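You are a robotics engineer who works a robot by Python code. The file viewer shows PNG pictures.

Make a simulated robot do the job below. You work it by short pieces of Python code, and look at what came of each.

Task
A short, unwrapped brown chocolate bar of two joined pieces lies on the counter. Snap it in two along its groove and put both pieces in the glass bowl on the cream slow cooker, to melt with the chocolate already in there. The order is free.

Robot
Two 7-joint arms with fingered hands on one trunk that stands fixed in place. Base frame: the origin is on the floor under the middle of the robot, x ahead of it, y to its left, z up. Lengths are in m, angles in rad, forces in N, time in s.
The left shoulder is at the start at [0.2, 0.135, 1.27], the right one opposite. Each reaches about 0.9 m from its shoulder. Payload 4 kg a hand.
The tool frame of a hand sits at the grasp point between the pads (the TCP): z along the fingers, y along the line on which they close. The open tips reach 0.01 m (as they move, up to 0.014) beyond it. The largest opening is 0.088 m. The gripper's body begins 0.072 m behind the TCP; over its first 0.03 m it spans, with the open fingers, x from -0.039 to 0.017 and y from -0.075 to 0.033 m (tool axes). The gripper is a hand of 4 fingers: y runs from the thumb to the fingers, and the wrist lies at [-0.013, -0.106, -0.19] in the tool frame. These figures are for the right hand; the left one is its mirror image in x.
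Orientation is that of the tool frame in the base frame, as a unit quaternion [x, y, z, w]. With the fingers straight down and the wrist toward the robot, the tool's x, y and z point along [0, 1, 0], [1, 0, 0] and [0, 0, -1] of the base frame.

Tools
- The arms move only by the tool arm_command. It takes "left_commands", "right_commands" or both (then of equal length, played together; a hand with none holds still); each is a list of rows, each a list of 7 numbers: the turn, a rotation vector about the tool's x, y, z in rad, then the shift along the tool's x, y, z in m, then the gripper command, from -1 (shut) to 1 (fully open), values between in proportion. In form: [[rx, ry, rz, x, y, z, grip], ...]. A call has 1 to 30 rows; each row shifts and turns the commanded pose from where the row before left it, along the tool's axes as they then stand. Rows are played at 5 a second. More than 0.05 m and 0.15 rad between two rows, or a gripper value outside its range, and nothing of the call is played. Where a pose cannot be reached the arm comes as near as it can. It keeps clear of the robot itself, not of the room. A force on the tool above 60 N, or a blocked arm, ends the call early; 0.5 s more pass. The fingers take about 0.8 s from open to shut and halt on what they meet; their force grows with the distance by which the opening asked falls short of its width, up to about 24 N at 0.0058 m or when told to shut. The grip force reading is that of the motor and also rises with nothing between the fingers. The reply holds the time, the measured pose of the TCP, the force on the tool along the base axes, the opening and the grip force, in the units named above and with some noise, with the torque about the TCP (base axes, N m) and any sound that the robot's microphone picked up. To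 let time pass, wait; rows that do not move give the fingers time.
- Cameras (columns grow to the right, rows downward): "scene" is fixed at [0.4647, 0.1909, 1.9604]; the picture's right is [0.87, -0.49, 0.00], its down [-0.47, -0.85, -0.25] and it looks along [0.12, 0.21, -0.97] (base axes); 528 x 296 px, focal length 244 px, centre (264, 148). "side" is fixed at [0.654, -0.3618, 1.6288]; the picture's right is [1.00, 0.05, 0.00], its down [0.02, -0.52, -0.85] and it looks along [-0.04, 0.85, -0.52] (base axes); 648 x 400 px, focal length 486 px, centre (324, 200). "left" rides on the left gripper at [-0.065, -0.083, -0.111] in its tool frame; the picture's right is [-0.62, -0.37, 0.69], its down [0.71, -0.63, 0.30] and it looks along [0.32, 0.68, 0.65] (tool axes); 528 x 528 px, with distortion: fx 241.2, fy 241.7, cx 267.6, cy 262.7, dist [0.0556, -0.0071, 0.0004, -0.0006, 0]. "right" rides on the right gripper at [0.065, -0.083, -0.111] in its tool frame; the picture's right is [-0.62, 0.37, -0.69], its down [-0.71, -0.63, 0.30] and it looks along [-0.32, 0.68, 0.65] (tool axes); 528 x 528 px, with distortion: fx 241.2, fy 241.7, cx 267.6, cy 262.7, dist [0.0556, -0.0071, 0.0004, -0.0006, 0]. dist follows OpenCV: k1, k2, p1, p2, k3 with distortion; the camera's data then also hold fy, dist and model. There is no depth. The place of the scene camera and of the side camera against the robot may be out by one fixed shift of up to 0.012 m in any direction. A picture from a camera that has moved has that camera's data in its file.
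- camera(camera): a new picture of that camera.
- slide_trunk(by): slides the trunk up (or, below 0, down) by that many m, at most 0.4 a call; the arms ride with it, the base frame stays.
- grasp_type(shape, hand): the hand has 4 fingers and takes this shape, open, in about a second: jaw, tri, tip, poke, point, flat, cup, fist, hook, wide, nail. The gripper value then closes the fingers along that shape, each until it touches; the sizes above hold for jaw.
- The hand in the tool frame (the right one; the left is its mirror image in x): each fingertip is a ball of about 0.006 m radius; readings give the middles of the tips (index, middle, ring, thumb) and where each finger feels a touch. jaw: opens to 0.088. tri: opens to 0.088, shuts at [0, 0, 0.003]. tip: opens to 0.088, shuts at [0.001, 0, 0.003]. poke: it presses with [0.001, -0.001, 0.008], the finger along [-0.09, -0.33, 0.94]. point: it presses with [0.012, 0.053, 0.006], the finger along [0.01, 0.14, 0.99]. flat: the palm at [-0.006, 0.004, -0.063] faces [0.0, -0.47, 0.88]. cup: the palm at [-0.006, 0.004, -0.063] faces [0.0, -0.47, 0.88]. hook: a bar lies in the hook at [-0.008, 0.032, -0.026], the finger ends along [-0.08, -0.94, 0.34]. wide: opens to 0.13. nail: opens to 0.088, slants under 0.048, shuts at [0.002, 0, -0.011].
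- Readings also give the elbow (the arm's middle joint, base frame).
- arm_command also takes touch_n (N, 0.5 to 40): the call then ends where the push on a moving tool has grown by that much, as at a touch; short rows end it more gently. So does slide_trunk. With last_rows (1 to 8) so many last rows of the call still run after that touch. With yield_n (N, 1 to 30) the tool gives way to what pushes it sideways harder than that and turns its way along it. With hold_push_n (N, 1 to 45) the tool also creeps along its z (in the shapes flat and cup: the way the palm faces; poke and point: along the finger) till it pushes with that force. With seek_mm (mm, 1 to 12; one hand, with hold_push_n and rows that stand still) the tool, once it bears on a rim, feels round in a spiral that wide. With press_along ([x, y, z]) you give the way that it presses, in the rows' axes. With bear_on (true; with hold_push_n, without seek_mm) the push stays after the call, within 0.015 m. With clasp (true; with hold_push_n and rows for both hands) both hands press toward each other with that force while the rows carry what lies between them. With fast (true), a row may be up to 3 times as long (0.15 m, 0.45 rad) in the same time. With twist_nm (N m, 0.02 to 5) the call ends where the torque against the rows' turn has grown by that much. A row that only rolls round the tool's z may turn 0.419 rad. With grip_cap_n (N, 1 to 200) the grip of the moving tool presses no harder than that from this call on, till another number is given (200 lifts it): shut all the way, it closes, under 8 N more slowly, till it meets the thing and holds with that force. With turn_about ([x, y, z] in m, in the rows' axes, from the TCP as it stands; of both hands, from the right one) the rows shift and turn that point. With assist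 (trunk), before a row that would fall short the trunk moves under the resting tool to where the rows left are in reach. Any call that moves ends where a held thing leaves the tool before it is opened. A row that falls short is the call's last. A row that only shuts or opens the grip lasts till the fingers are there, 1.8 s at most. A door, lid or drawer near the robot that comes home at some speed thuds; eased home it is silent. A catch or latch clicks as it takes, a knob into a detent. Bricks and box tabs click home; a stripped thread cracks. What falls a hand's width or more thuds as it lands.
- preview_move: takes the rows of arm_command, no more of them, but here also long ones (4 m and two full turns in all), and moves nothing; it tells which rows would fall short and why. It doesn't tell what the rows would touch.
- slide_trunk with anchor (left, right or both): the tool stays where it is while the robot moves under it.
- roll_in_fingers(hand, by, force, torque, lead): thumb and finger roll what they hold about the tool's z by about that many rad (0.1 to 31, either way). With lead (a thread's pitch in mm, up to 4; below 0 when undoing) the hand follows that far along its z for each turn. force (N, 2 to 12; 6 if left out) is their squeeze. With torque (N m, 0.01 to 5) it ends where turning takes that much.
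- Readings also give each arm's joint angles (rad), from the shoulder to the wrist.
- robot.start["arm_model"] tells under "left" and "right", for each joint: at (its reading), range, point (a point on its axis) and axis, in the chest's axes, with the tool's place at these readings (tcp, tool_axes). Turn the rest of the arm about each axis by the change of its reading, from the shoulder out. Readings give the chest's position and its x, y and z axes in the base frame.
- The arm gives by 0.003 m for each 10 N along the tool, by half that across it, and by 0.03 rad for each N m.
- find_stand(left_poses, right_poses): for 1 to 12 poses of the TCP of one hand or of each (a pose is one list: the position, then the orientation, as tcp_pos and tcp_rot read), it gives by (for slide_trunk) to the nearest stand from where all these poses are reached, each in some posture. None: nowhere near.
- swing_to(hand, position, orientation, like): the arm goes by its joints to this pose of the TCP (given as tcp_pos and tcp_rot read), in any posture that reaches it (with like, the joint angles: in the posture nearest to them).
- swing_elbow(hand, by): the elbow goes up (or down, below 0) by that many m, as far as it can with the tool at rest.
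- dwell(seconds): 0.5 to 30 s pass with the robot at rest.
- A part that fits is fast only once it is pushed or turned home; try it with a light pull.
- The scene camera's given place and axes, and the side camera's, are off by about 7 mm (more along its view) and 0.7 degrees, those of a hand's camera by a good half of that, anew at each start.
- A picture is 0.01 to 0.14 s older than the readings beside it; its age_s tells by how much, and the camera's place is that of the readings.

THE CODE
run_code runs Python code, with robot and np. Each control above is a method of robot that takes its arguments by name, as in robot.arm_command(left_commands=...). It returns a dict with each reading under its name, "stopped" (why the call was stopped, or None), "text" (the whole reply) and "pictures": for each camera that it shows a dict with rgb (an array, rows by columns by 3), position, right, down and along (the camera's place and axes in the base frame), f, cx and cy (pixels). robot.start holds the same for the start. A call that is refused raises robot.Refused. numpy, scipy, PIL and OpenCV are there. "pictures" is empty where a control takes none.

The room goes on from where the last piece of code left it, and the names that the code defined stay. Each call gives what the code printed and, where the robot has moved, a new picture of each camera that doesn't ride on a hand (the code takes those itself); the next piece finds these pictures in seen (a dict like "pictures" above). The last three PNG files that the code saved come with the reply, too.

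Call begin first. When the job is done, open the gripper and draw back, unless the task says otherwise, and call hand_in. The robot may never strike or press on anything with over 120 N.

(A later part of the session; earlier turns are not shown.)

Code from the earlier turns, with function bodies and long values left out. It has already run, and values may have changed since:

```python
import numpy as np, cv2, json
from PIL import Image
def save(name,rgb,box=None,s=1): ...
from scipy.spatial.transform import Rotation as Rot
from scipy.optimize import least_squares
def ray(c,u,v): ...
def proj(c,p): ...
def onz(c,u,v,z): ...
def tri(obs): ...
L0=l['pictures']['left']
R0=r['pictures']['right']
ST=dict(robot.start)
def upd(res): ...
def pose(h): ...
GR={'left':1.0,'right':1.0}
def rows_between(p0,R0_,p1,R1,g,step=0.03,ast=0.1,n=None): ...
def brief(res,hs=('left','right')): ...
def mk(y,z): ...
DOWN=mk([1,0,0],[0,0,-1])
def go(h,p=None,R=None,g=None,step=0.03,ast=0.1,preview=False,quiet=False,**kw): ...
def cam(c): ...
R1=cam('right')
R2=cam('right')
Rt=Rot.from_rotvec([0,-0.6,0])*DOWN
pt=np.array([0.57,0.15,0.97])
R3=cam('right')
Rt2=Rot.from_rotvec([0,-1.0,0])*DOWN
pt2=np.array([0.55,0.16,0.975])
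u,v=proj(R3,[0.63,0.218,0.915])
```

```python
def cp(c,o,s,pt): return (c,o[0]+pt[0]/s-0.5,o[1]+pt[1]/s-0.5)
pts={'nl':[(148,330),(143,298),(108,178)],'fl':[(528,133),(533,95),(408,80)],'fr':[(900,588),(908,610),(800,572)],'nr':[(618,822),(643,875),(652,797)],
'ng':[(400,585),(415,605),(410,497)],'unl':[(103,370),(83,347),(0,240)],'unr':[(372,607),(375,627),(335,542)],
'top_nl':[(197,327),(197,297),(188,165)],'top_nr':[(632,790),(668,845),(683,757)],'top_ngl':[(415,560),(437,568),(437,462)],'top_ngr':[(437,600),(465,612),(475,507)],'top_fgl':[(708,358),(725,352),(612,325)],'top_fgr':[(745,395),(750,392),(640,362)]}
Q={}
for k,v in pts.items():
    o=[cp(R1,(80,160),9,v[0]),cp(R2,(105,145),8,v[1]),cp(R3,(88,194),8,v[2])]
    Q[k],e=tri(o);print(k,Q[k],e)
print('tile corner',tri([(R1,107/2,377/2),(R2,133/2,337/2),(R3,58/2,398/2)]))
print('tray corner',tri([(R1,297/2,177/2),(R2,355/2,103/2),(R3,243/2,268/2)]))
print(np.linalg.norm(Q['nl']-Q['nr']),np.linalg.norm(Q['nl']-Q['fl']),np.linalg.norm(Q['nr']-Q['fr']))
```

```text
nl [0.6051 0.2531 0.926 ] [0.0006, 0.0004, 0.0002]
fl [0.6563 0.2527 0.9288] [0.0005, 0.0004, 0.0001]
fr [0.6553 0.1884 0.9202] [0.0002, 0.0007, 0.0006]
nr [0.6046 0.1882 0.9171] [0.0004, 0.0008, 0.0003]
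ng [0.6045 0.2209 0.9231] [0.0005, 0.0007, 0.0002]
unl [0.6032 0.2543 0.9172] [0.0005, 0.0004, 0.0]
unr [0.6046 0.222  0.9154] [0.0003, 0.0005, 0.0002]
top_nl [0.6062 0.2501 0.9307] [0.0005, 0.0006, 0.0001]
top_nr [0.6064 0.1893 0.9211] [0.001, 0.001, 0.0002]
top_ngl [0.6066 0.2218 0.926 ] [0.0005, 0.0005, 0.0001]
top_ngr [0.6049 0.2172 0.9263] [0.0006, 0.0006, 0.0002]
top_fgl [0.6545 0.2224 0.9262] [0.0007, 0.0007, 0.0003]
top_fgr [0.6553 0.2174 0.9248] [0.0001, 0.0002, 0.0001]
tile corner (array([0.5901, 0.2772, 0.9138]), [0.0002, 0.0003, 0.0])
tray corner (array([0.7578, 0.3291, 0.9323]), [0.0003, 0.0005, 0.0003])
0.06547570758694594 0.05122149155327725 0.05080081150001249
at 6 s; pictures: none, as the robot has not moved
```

```python
AM=robot.start['arm_model']
def fk(h,q,chest=None):
    m=AM[h];c=np.array(ST['chest position'] if chest is None else chest)
    Rm=np.eye(3);t=np.zeros(3);ptsj=[]
    for i in range(7):
        a=np.array(m['axis'][i]);p=np.array(m['point'][i])
        ptsj.append(Rm@p+t+c)
        Ri=Rot.from_rotvec(a/np.linalg.norm(a)*(q[i]-m['at'][i])).as_matrix()
        t=t+Rm@(p-Ri@p);Rm=Rm@Ri
    return Rm@np.array(m['tcp'])+t+c,Rot.from_matrix(Rm@np.array(m['tool_axes']).T),np.array(ptsj)
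p,Rr,J=fk('right',ST['right_joint angles']);print(p,Rr.as_quat(),J,ST['right_tcp_pos'],ST['right_tcp_rot'])
def iks(h,p,R,n=40,chest=None,seed=0):
    rg=np.array(AM[h]['range']);rs=np.random.RandomState(seed);out=[]
    mid=rg.mean(1);hw=(rg[:,1]-rg[:,0])/2
    def f(q):
        a,b,_=fk(h,q,chest);return np.r_[(a-p)*10,(R.inv()*b).as_rotvec()*2,0.02*((q-mid)/hw)**3]
    for i in range(n):
        s=least_squares(f,rs.uniform(rg[:,0],rg[:,1])*0.9+0.1*mid,bounds=(rg[:,0],rg[:,1]),max_nfev=60)
        if np.linalg.norm(s.fun[:6])<0.01 and not any(np.abs(s.x-o).max()<0.4 for o in out): out.append(s.x)
    return out
go('right',[0.55,0.08,1.08],DOWN)
res=upd(robot.grasp_type(shape='poke',hand='right'));print(res['text'])
res=upd(robot.grasp_type(shape='poke',hand='left'));print(ST['left_fingertips'])
save('a.png',np.hstack([cam('left')['rgb'],cam('right')['rgb']]),None,1.5)
def hand_R(h,yaw,tilt):
    s=1 if h=='right' else -1
    f=np.array([np.cos(yaw),s*np.sin(yaw),0])
    return mk(f*np.cos(tilt)+np.array([0,0,np.sin(tilt)]),f*np.sin(tilt)-np.array([0,0,np.cos(tilt)]))
for h,pp in (('right',[0.63,0.195,0.93]),('left',[0.63,0.247,0.94])):
    for q in iks(h,np.array(pp),hand_R(h,1.2,0.35),12):
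        print(h,q,fk(h,q)[2][3])
for h in('left','right'):
    print(robot.find_stand(**{h+'_poses':[[0.83,0.49,1.08,*hand_R(h,0.7 if h=='right' else -0.5,0.3).as_quat()]]})['text'])
```

```text
[0.5703 0.1527 0.9714] [0.6756 0.6758 0.2086 0.2082] [[ 0.2004 -0.1342  1.1192]
 [ 0.2003 -0.1343  1.2692]
 [ 0.2863 -0.0801  1.3062]
 [ 0.4881  0.0659  1.3609]
 [ 0.469   0.1076  1.2623]
 [ 0.3759  0.14    1.0686]
 [ 0.4421  0.14    1.0461]] [0.5719, 0.1528, 0.9701] [0.675, 0.677, 0.208, 0.207]
t=7.8 stopped=None
  right p=[0.5503, 0.0794, 1.0786] q=[0.709, 0.705, 0.002, 0.0] F=[0.4, -0.4, -0.4] T=[0.03, 0.01, 0.03] open=0.0876 gf=0.1
time_s: 9.4
left_tcp_pos: [0.3732, 0.4193, 1.3446]
left_tcp_rot: [0.707, 0.707, 0.0, 0.0]
left_force: [0.6, 0.0, 1.2]
left_ft_torque: [-0.05, -0.01, 0.03]
left_opening: 0.0875
left_gripper_force: 0.0
left_shape: jaw
left_fingertips: [[-0.0055, 0.0497, 0.0024], [0.0101, 0.0495, 0.0033], [0.0228, 0.05, 0.0], [-0.0001, -0.0494, 0.0008]]
left_joint angles: [1.026, -0.113, -0.298, 2.101, 0.681, 1.082, -1.634]
left_elbow: [0.1892, 0.1352, 1.6327]
right_tcp_pos: [0.5502, 0.0794, 1.0787]
right_tcp_rot: [0.709, 0.705, 0.002, 0.001]
right_force: [1.2, 0.1, 0.2]
right_ft_torque: [0.0, 0.01, 0.01]
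right_opening: 0.0
right_gripper_force: 0.0
right_shape: poke
right_fingertips: [[0.0027, 0.0038, 0.0037], [-0.0081, -0.0031, -0.0342], [-0.0215, -0.0058, -0.0408], [0.01, 0.0011, -0.0314]]
right_joint angles: [-0.101, 0.602, 0.688, 2.41, -2.009, 0.799, 2.517]
right_elbow: [0.4237, -0.0914, 1.5482]
trunk travel left (down, up): [-0.725, 0.045]
chest position: [0.2014, 0.0008, 1.2687]
chest axes: [[1.0, 0.0, -0.0012], [0.0, 1.0, -0.0003], [0.0012, 0.0003, 1.0]]
[[-0.0025, 0.0031, 0.0037], [0.0079, -0.0031, -0.0348], [0.0208, -0.0061, -0.041], [-0.01, 0.0009, -0.0309]]
right [-0.018   1.2385  0.4855  1.8776 -0.794  -0.5927 -0.3237] [ 0.5512 -0.1109  1.356 ]
right [-0.3512  1.1469  0.0846  1.8776 -0.8456 -0.8587  0.0451] [ 0.5218 -0.0133  1.384 ]
right [ 2.0456 -1.4433  2.3091  1.8775 -0.5716 -1.4466  0.754 ] [0.3895 0.1738 1.2905]
right [ 2.0499 -1.4383  2.3149  1.8777  2.5661  1.4425 -2.3934] [0.3906 0.173  1.2921]
left [ 1.2525  1.4643  0.8876  1.7081 -0.0491  0.6419 -1.9806] [0.3406 0.4692 1.2845]
left [ 0.5058  1.1669 -0.1419  1.7081 -1.8656 -1.1879  0.2609] [0.5002 0.3076 1.3774]
left [ 1.0429  1.2798  0.5715  1.7079  0.5607  0.7216 -2.4546] [0.396  0.4313 1.343 ]
left [-2.0569 -1.3072 -2.5108  1.7086 -2.6772 -0.6948  0.7589] [0.3858 0.4399 1.3344]
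by: 0.0
by: None
at 11 s; pictures: scene, side, a.png
```

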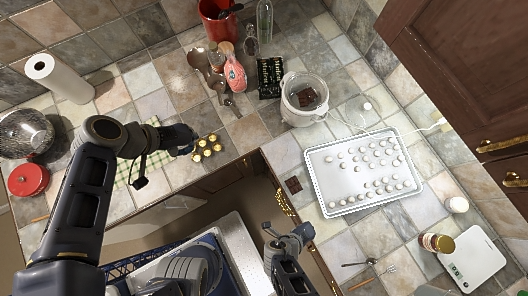

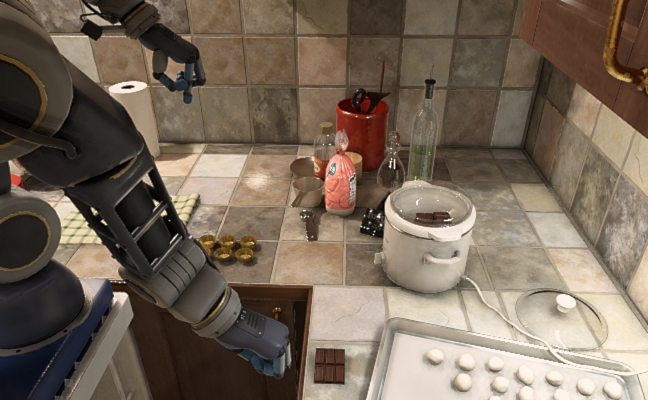

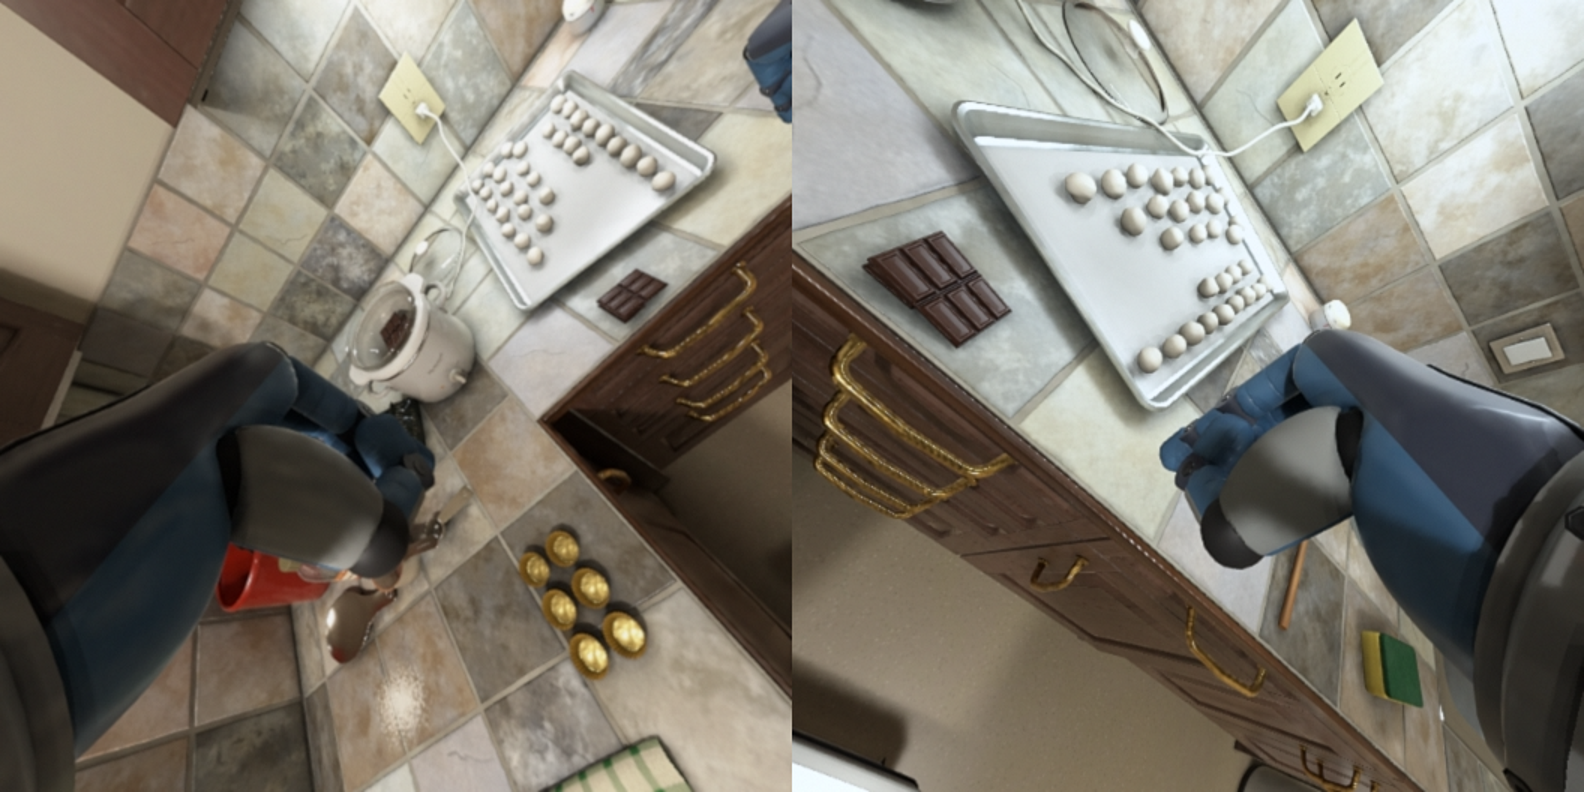

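```python
YAW=1.3;TILT=0.35
RR=hand_R('right',YAW,TILT);RL=hand_R('left',YAW,TILT)
print(RR.apply([-0.09,-0.33,0.94]),RL.apply([0.09,-0.33,0.94]))
def pv(h,p,R):
    p0,R0_=pose(h);rows=rows_between(p0,R0_,np.array(p),R,GR[h],0.04,0.13)
    res=robot.preview_move(**{h+'_commands':rows});print(h,len(rows),res['text'])
pv('right',[0.61,0.14,1.02],RR)
pv('left',[0.59,0.30,1.05],RL)
```

```text
[ 0.09   -0.0122 -0.9962] [ 0.09    0.0122 -0.9962]
right 11 every row is in reach
right fingertips at the last pose, as now bent (base frame): [[0.606, 0.141, 1.018], [0.611, 0.122, 1.056], [0.622, 0.113, 1.061], [0.599, 0.128, 1.052]]
left 11 every row is in reach
left fingertips at the last pose, as now bent (base frame): [[0.588, 0.296, 1.047], [0.593, 0.317, 1.081], [0.604, 0.325, 1.086], [0.578, 0.307, 1.079]]
at 11 s; pictures: scene, side
```

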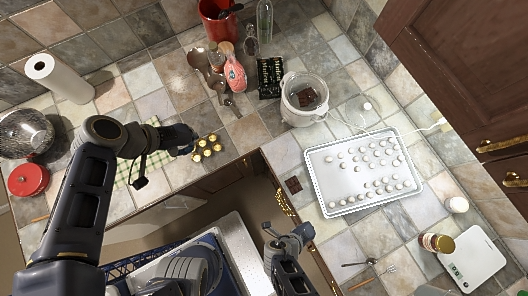

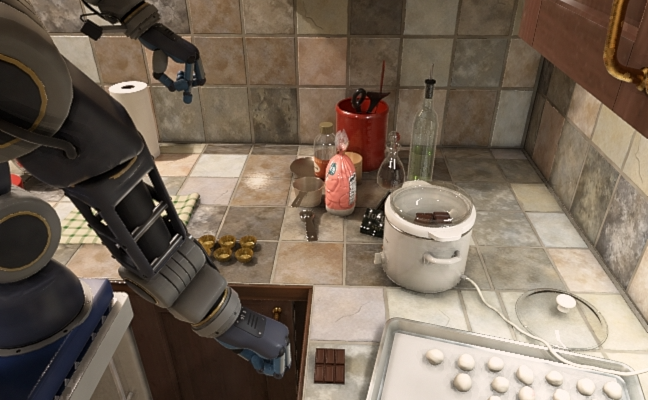

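```python
go('right',[0.61,0.14,1.02],RR,step=0.025,ast=0.08)
go('left',[0.59,0.30,1.05],RL,step=0.025,ast=0.08)
for h in('left','right'): print(h,ST[h+'_joint angles'],ST[h+'_elbow'],ST[h+'_fingertips'])
L4=cam('left');R4=cam('right')
def mark(c,ptsl,s=2,box=None):
    im=np.ascontiguousarray(c['rgb']).astype(np.uint8)
    if box is None: box=(0,0,im.shape[1],im.shape[0])
    im=np.array(Image.fromarray(im).crop(box).resize((int((box[2]-box[0])*s),int((box[3]-box[1])*s)),Image.BICUBIC))
    for p in ptsl:
        u,v=proj(c,p);cv2.circle(im,(int((u+0.5-box[0])*s),int((v+0.5-box[1])*s)),3,(0,255,0),-1)
    return im
def around(c,p,hw=60):
    u,v=proj(c,p);return (int(u)-hw,int(v)-hw,int(u)+hw,int(v)+hw)
CN=[Q[k] for k in('nl','fl','fr','nr','ng')];BC=np.array([0.63,0.2206,0.923])
save('a.png',np.hstack([L4['rgb'],R4['rgb']]),None,1.5)
save('b.png',np.hstack([mark(L4,CN,6,around(L4,BC)),mark(R4,CN,6,around(R4,BC))]))
```

```text
t=14.9 stopped=None
  right p=[0.6074, 0.1385, 1.0195] q=[0.131, 0.976, 0.171, 0.021] F=[0.1, -0.7, -0.1] T=[0.0, 0.02, 0.0] open=0.0 gf=0.1
t=19.3 stopped=None
  left p=[0.5909, 0.3023, 1.0495] q=[0.975, 0.133, 0.024, 0.174] F=[0.0, -0.2, 0.9] T=[0.02, 0.03, -0.01] open=0.0 gf=0.1
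left [0.785, 0.916, 0.056, 1.763, 0.874, 1.223, -2.686] [0.4206, 0.3535, 1.4624] [[-0.0016, 0.0019, 0.0026], [0.0078, -0.0032, -0.0399], [0.0211, -0.0063, -0.0461], [-0.0057, -0.0013, -0.0346]]
right [0.559, 1.375, 1.082, 2.094, -2.836, 0.185, 1.304] [0.5167, -0.296, 1.3252] [[0.0021, 0.0012, 0.0016], [-0.0085, -0.003, -0.0386], [-0.0215, -0.0055, -0.0458], [0.0051, -0.0016, -0.0349]]
at 19 s; pictures: scene, side, a.png, b.png
```

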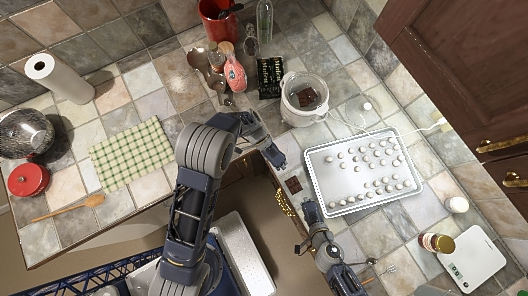

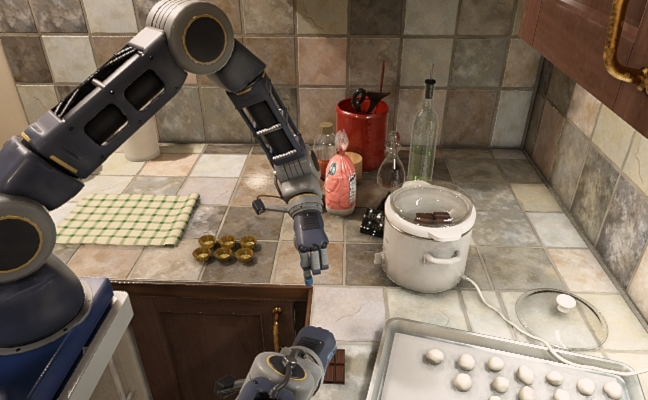

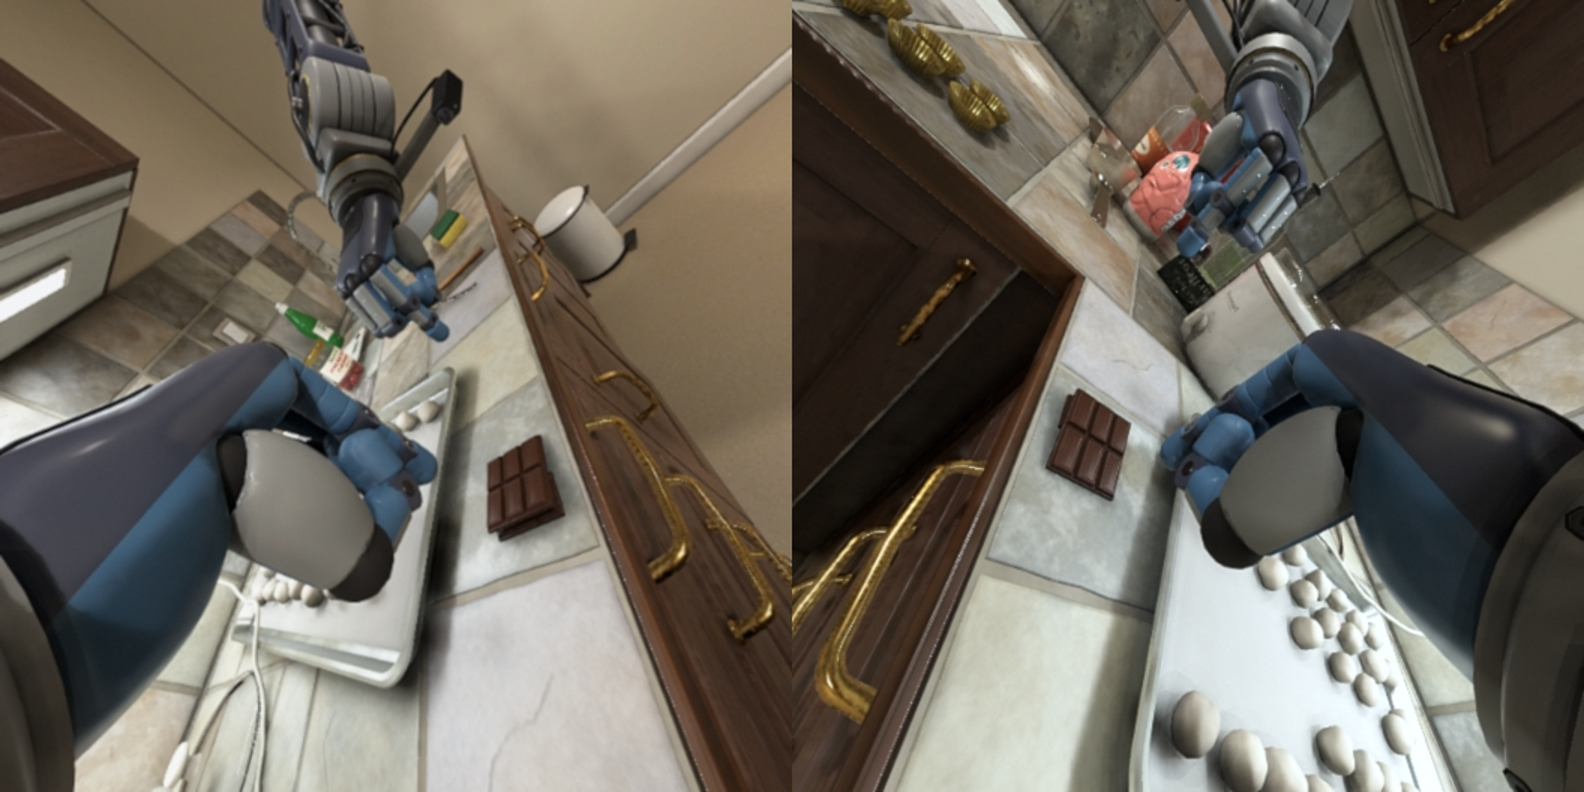

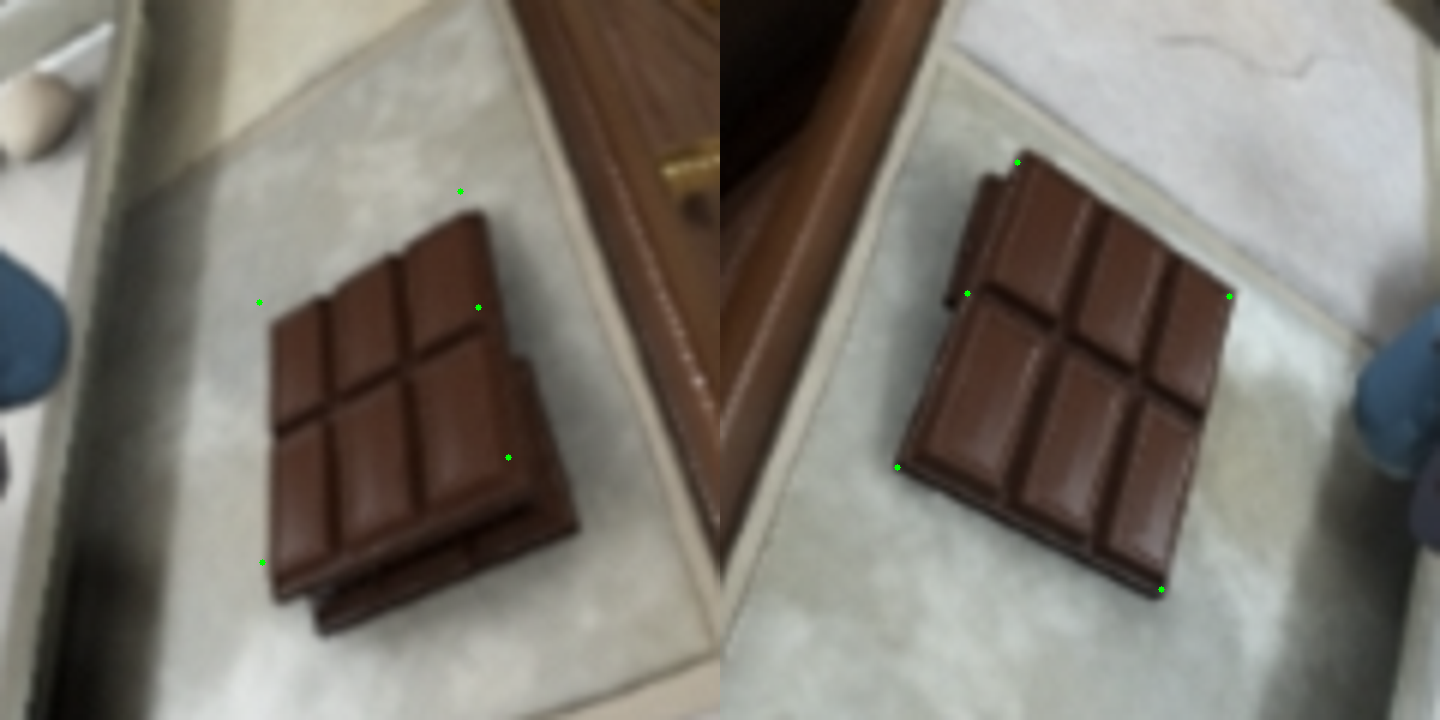

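```python
VIEWS=[]
def shot(h):
    c=cam(h);VIEWS.append((h,c));return c
for c in(L0,L4):VIEWS.append(('left',c))
for c in(R0,R1,R2,R3,R4):VIEWS.append(('right',c))
go('right',[0.60,0.10,1.0],hand_R('right',0.8,0.2),quiet=True);shot('right')
go('left',[0.61,0.29,0.99],RL,quiet=True);shot('left')
go('left',[0.60,0.28,0.98],hand_R('left',0.7,0.1),quiet=True);shot('left')
go('left',[0.58,0.29,0.99],hand_R('left',0.1,0.0),quiet=True);shot('left')
go('left',[0.57,0.30,1.08],hand_R('left',0.1,0.2),quiet=True);shot('left')
go('left',[0.60,0.31,1.01],RL);shot('left')
go('right',[0.62,0.16,0.98],RR);shot('right')
for h in('left','right'): print(h,ST[h+'_joint angles'],ST[h+'_elbow'],ST[h+'_fingertips'])
save('a.png',np.vstack([np.hstack([v[1]['rgb'] for v in VIEWS[7:10]]),np.hstack([v[1]['rgb'] for v in VIEWS[10:13]])]))
ims=[mark(c,CN,4,around(c,BC,60)) for h,c in VIEWS[7:]]
ims.append(ims[0]*0)
save('b.png',np.vstack([np.hstack(ims[:4]),np.hstack(ims[4:])]))
```

```text
t=30.8 stopped=None
  left p=[0.601, 0.3089, 1.0102] q=[0.976, 0.131, 0.025, 0.173] F=[0.2, 0.0, -0.2] T=[0.01, -0.01, 0.01] open=0.0 gf=0.0
t=33.0 stopped=None
  right p=[0.6191, 0.1612, 0.9785] q=[0.132, 0.976, 0.173, 0.024] F=[0.2, -0.4, 0.4] T=[0.02, -0.01, -0.01] open=0.0 gf=0.0
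left [0.52, 1.047, -0.311, 1.676, 1.115, 1.422, -2.841] [0.4821, 0.3078, 1.4181] [[-0.0016, 0.0019, 0.0026], [0.0078, -0.0032, -0.0399], [0.0211, -0.0063, -0.0461], [-0.0057, -0.0013, -0.0346]]
right [0.532, 1.567, 1.129, 1.993, -2.508, 0.243, 0.838] [0.5277, -0.2903, 1.2488] [[0.0021, 0.0012, 0.0016], [-0.0085, -0.003, -0.0386], [-0.0215, -0.0055, -0.0458], [0.0051, -0.0016, -0.0349]]
at 33 s; pictures: scene, side, a.png, b.png
```

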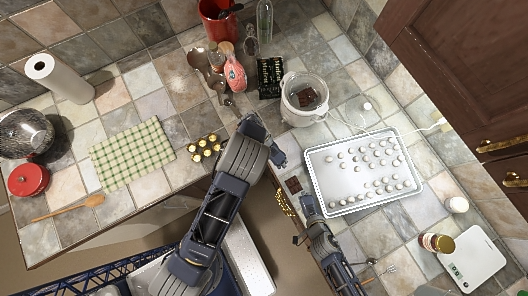

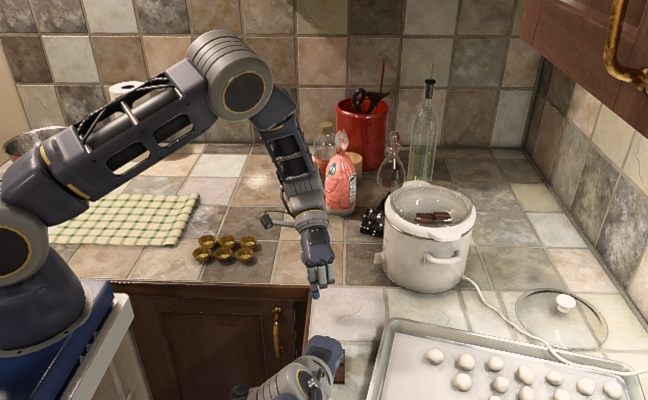

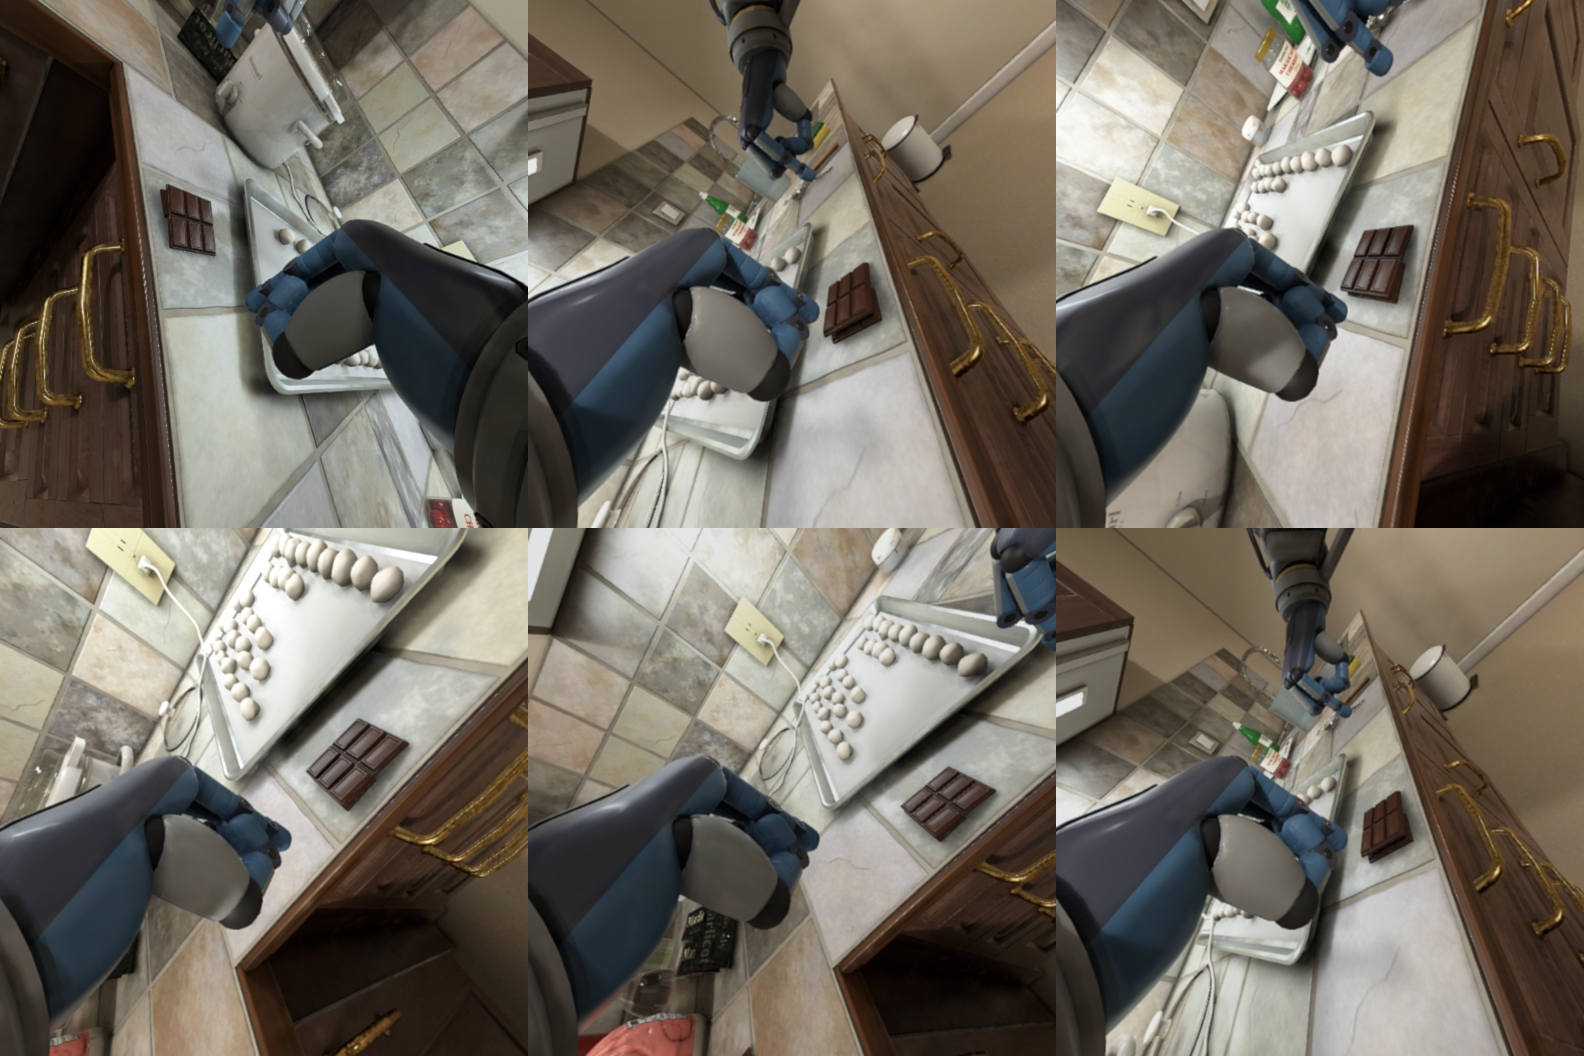

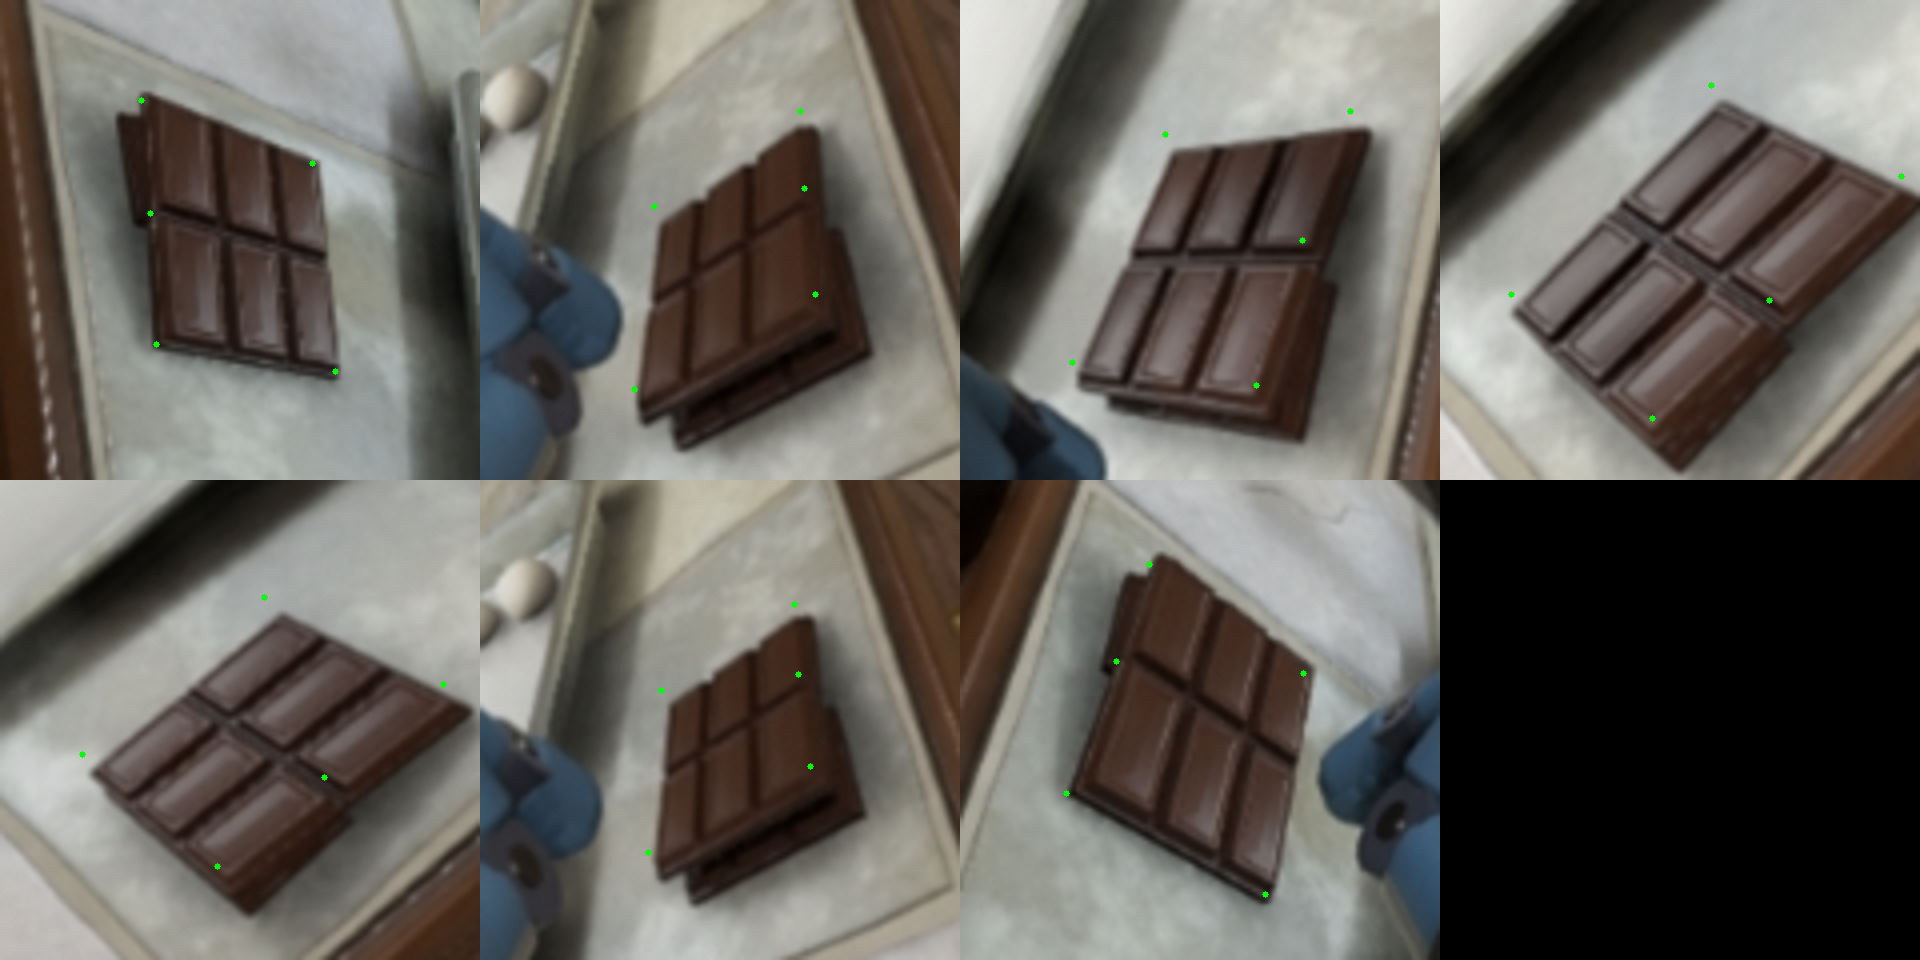

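```python
sift=cv2.SIFT_create(contrastThreshold=0.02)
FE=[]
for h,c in VIEWS:
    g=cv2.cvtColor(cv2.resize(np.ascontiguousarray(c['rgb']).astype(np.uint8),None,fx=2,fy=2,interpolation=cv2.INTER_CUBIC),cv2.COLOR_RGB2GRAY)
    k,d=sift.detectAndCompute(g,None);FE.append((np.array([x.pt for x in k])/2-0.25,d))
def und(c,uv):
    K=np.array([[c['f'],0,c['cx']],[0,c.get('fy',c['f']),c['cy']],[0,0,1]])
    xy=cv2.undistortPoints(np.array(uv,float).reshape(-1,1,2),K,np.array(c.get('dist',np.zeros(5)))).reshape(-1,2)
    d=np.c_[xy,np.ones(len(xy))];return d/np.linalg.norm(d,axis=1)[:,None]
def cR(c): return np.column_stack([c['right'],c['down'],c['along']])
def corr(c,x):
    R=cR(c);R2_=R@Rot.from_rotvec(x[3:]).as_matrix();d=dict(c)
    d['position']=np.array(c['position'])+R@x[:3];d['right'],d['down'],d['along']=R2_.T;return d
def epi(ci,cj,di,dj):
    a=di@cR(ci).T;b=dj@cR(cj).T;t=cj['position']-ci['position']
    n=np.cross(a,b);nn=np.linalg.norm(n,axis=1);gap=n@t/nn
    s=(np.cross(t,b)*n).sum(1)/nn**2;u=(np.cross(t,a)*n).sum(1)/nn**2
    return gap/np.sqrt(s*s+u*u)*241,s,u
M=[];bf=cv2.BFMatcher()
for i in range(len(VIEWS)):
    for j in range(i+1,len(VIEWS)):
        m=[a for a,b in bf.knnMatch(FE[i][1],FE[j][1],k=2) if a.distance<0.72*b.distance]
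        if not m: continue
        ui=FE[i][0][[a.queryIdx for a in m]];uj=FE[j][0][[a.trainIdx for a in m]]
        di=und(VIEWS[i][1],ui);dj=und(VIEWS[j][1],uj)
        e,s,u=epi(VIEWS[i][1],VIEWS[j][1],di,dj)
        pp=VIEWS[i][1]['position']+(di@cR(VIEWS[i][1]).T)*s[:,None]
        ok=(abs(e)<7)&(s>0.12)&(u>0.12)&(s<1.2)&(np.linalg.norm(ui-uj,axis=1)>4)&((pp[:,2]<0.96)|(pp[:,0]>0.75))
        if ok.sum()>=4: M.append((i,j,di[ok],dj[ok]))
print(sum(len(m[2]) for m in M),len(M))
# manual points (in the 4x crops)
man={7:{'fr':(338,377),'nr':(157,346),'unl':(120,117)},
 8:{'fl':(641-480,414),'unl':(871-480,351)},
 9:{'fl':(1079-960,383),'nr':(1370-960,131),'unl':(1304-960,439),'unr':(1336-960,286)},
 10:{'fl':(1513-1440,313),'fr':(1722-1440,101),'unl':(1680-1440,470),'unr':(1791-1440,346)},
 11:{'fl':(92,773-480),'fr':(282,613-480),'nr':(471,709-480),'unl':(250,914-480),'unr':(352,819-480)},
 12:{'fl':(657-480,873-480),'unl':(865-480,813-480)},
 13:{'nr':(1069-960,794-480),'fr':(1270-960,897-480)}}
OB={k:[] for k in('nl','fl','fr','nr','unl','unr')}
for k in OB:
    for vi,o,s,p in zip((3,4,5),((80,160),(105,145),(88,194)),(9,8,8),pts[k]): OB[k].append((vi,np.array(cp(None,o,s,p)[1:])))
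for vi,d in man.items():
    b=around(VIEWS[vi][1],BC,60)
    for k,p in d.items(): OB[k].append((vi,np.array(cp(None,b[:2],4,p)[1:])))
KS=list(OB)
def resid(x):
    X={'left':x[:6],'right':x[6:12]}
    C=[corr(c,X[h]) for h,c in VIEWS];r=[]
    for i,j,di,dj in M: r.append(epi(C[i],C[j],di,dj)[0]/max(1,np.sqrt(len(di)/15)))
    for n,k in enumerate(KS):
        for vi,uv in OB[k]: r.append(proj(C[vi],x[12+3*n:15+3*n])-uv)
    for v in X.values(): r+= [v[:3]/0.004*0.5,v[3:]/0.007*0.5]
    return np.concatenate(r)
x0=np.r_[np.zeros(12),np.concatenate([Q[k] for k in KS])]
s=least_squares(resid,x0,loss='soft_l1',f_scale=0.5,x_scale=0.001)
print(np.median(abs(resid(x0))),np.median(abs(s.fun)));CAL={'left':s.x[:6],'right':s.x[6:12]};print(CAL)
Q2={k:s.x[12+3*n:15+3*n] for n,k in enumerate(KS)};print(Q2)
def cc(h): return corr(cam(h),CAL[h])
ims=[mark(corr(c,CAL[h]),list(Q2.values()),4,around(c,BC,60)) for h,c in VIEWS[6:]]
save('b.png',np.vstack([np.hstack(ims[:4]),np.hstack(ims[4:])]))
```

```text
4443 83
0.1670248767270513 0.06890476281882477
{'left': array([ 0.0016, -0.005 ,  0.0051, -0.0076, -0.0075, -0.0044]), 'right': array([-0.0011,  0.0005, -0.0015,  0.0006, -0.0027,  0.0047])}
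{'nl': array([0.6045, 0.2547, 0.9249]), 'fl': array([0.655 , 0.2541, 0.9285]), 'fr': array([0.6566, 0.1893, 0.9171]), 'nr': array([0.6038, 0.189 , 0.9149]), 'unl': array([0.603 , 0.2561, 0.9153]), 'unr': array([0.6038, 0.2236, 0.9143])}
at 33 s; pictures: b.png
```

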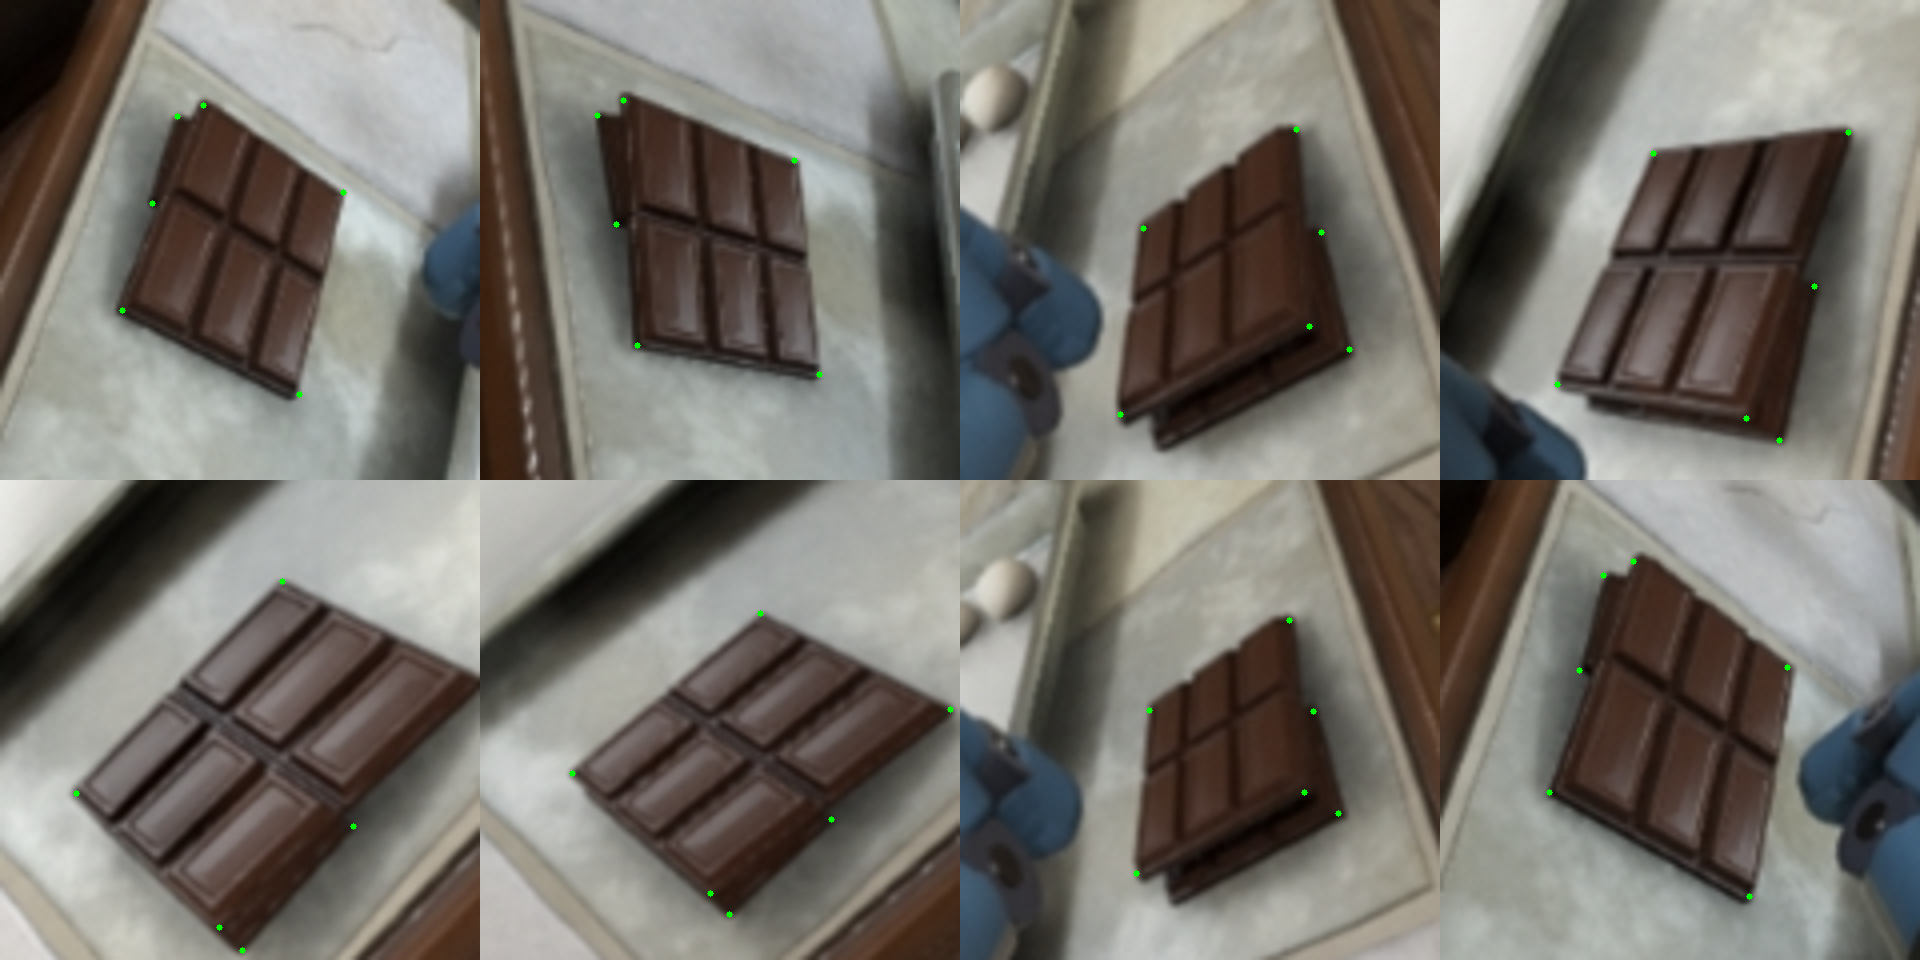

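```python
TILT=0.42;YAW=1.25
RR=hand_R('right',YAW,TILT);RL=hand_R('left',YAW,TILT)
def tipw(h,i=0):
    p,R=pose(h);return p+R.apply(ST[h+'_fingertips'][i])
def tcp_for(h,tip,R): return np.array(tip)-R.apply(ST[h+'_fingertips'][0])
go('right',tcp_for('right',[0.630,0.196,0.945],RR),RR,step=0.012,ast=0.04)
go('left',tcp_for('left',[0.630,0.275,0.965],RL),RL,step=0.012,ast=0.04)
print(tipw('right'),tipw('left'))
pv('left',tcp_for('left',[0.630,0.247,0.937],RL),RL)
for h in('left','right'): print(h,ST[h+'_joint angles'],ST[h+'_elbow'],ST[h+'_fingertips'])
def look(extra=[],c0=None,hw=110,s=3.5,name='a.png'):
    c0=BC if c0 is None else c0
    cs=[cc('left'),cc('right')]
    save(name,np.hstack([mark(c,list(extra),s,around(c,c0,hw)) for c in cs]))
    return cs
look([tipw('right'),tipw('left')]);
```

```text
t=34.2 stopped=None
  right p=[0.631, 0.1929, 0.9454] q=[0.156, 0.966, 0.202, 0.035] F=[0.6, 0.1, -0.3] T=[0.0, 0.01, 0.0] open=0.0 gf=0.1
t=35.9 stopped=None
  left p=[0.6297, 0.2797, 0.9663] q=[0.966, 0.157, 0.033, 0.205] F=[-0.1, 0.1, -0.1] T=[-0.02, 0.0, -0.01] open=0.0 gf=0.0
[0.6293 0.1951 0.9442] [0.6291 0.2765 0.9647]
left 2 every row is in reach
left fingertips at the last pose, as now bent (base frame): [[0.63, 0.247, 0.936], [0.633, 0.27, 0.974], [0.643, 0.279, 0.978], [0.621, 0.263, 0.97]]
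left [0.506, 1.173, -0.244, 1.609, 1.227, 1.389, -2.843] [0.4957, 0.3124, 1.3784] [[-0.0016, 0.0019, 0.0026], [0.0078, -0.0032, -0.0399], [0.0211, -0.0063, -0.0461], [-0.0057, -0.0013, -0.0346]]
right [0.504, 1.782, 1.185, 1.892, -2.625, 0.311, 0.803] [0.5202, -0.2734, 1.1772] [[0.0021, 0.0012, 0.0016], [-0.0085, -0.003, -0.0386], [-0.0215, -0.0055, -0.0458], [0.0051, -0.0016, -0.0349]]
at 36 s; pictures: scene, side, a.png
```

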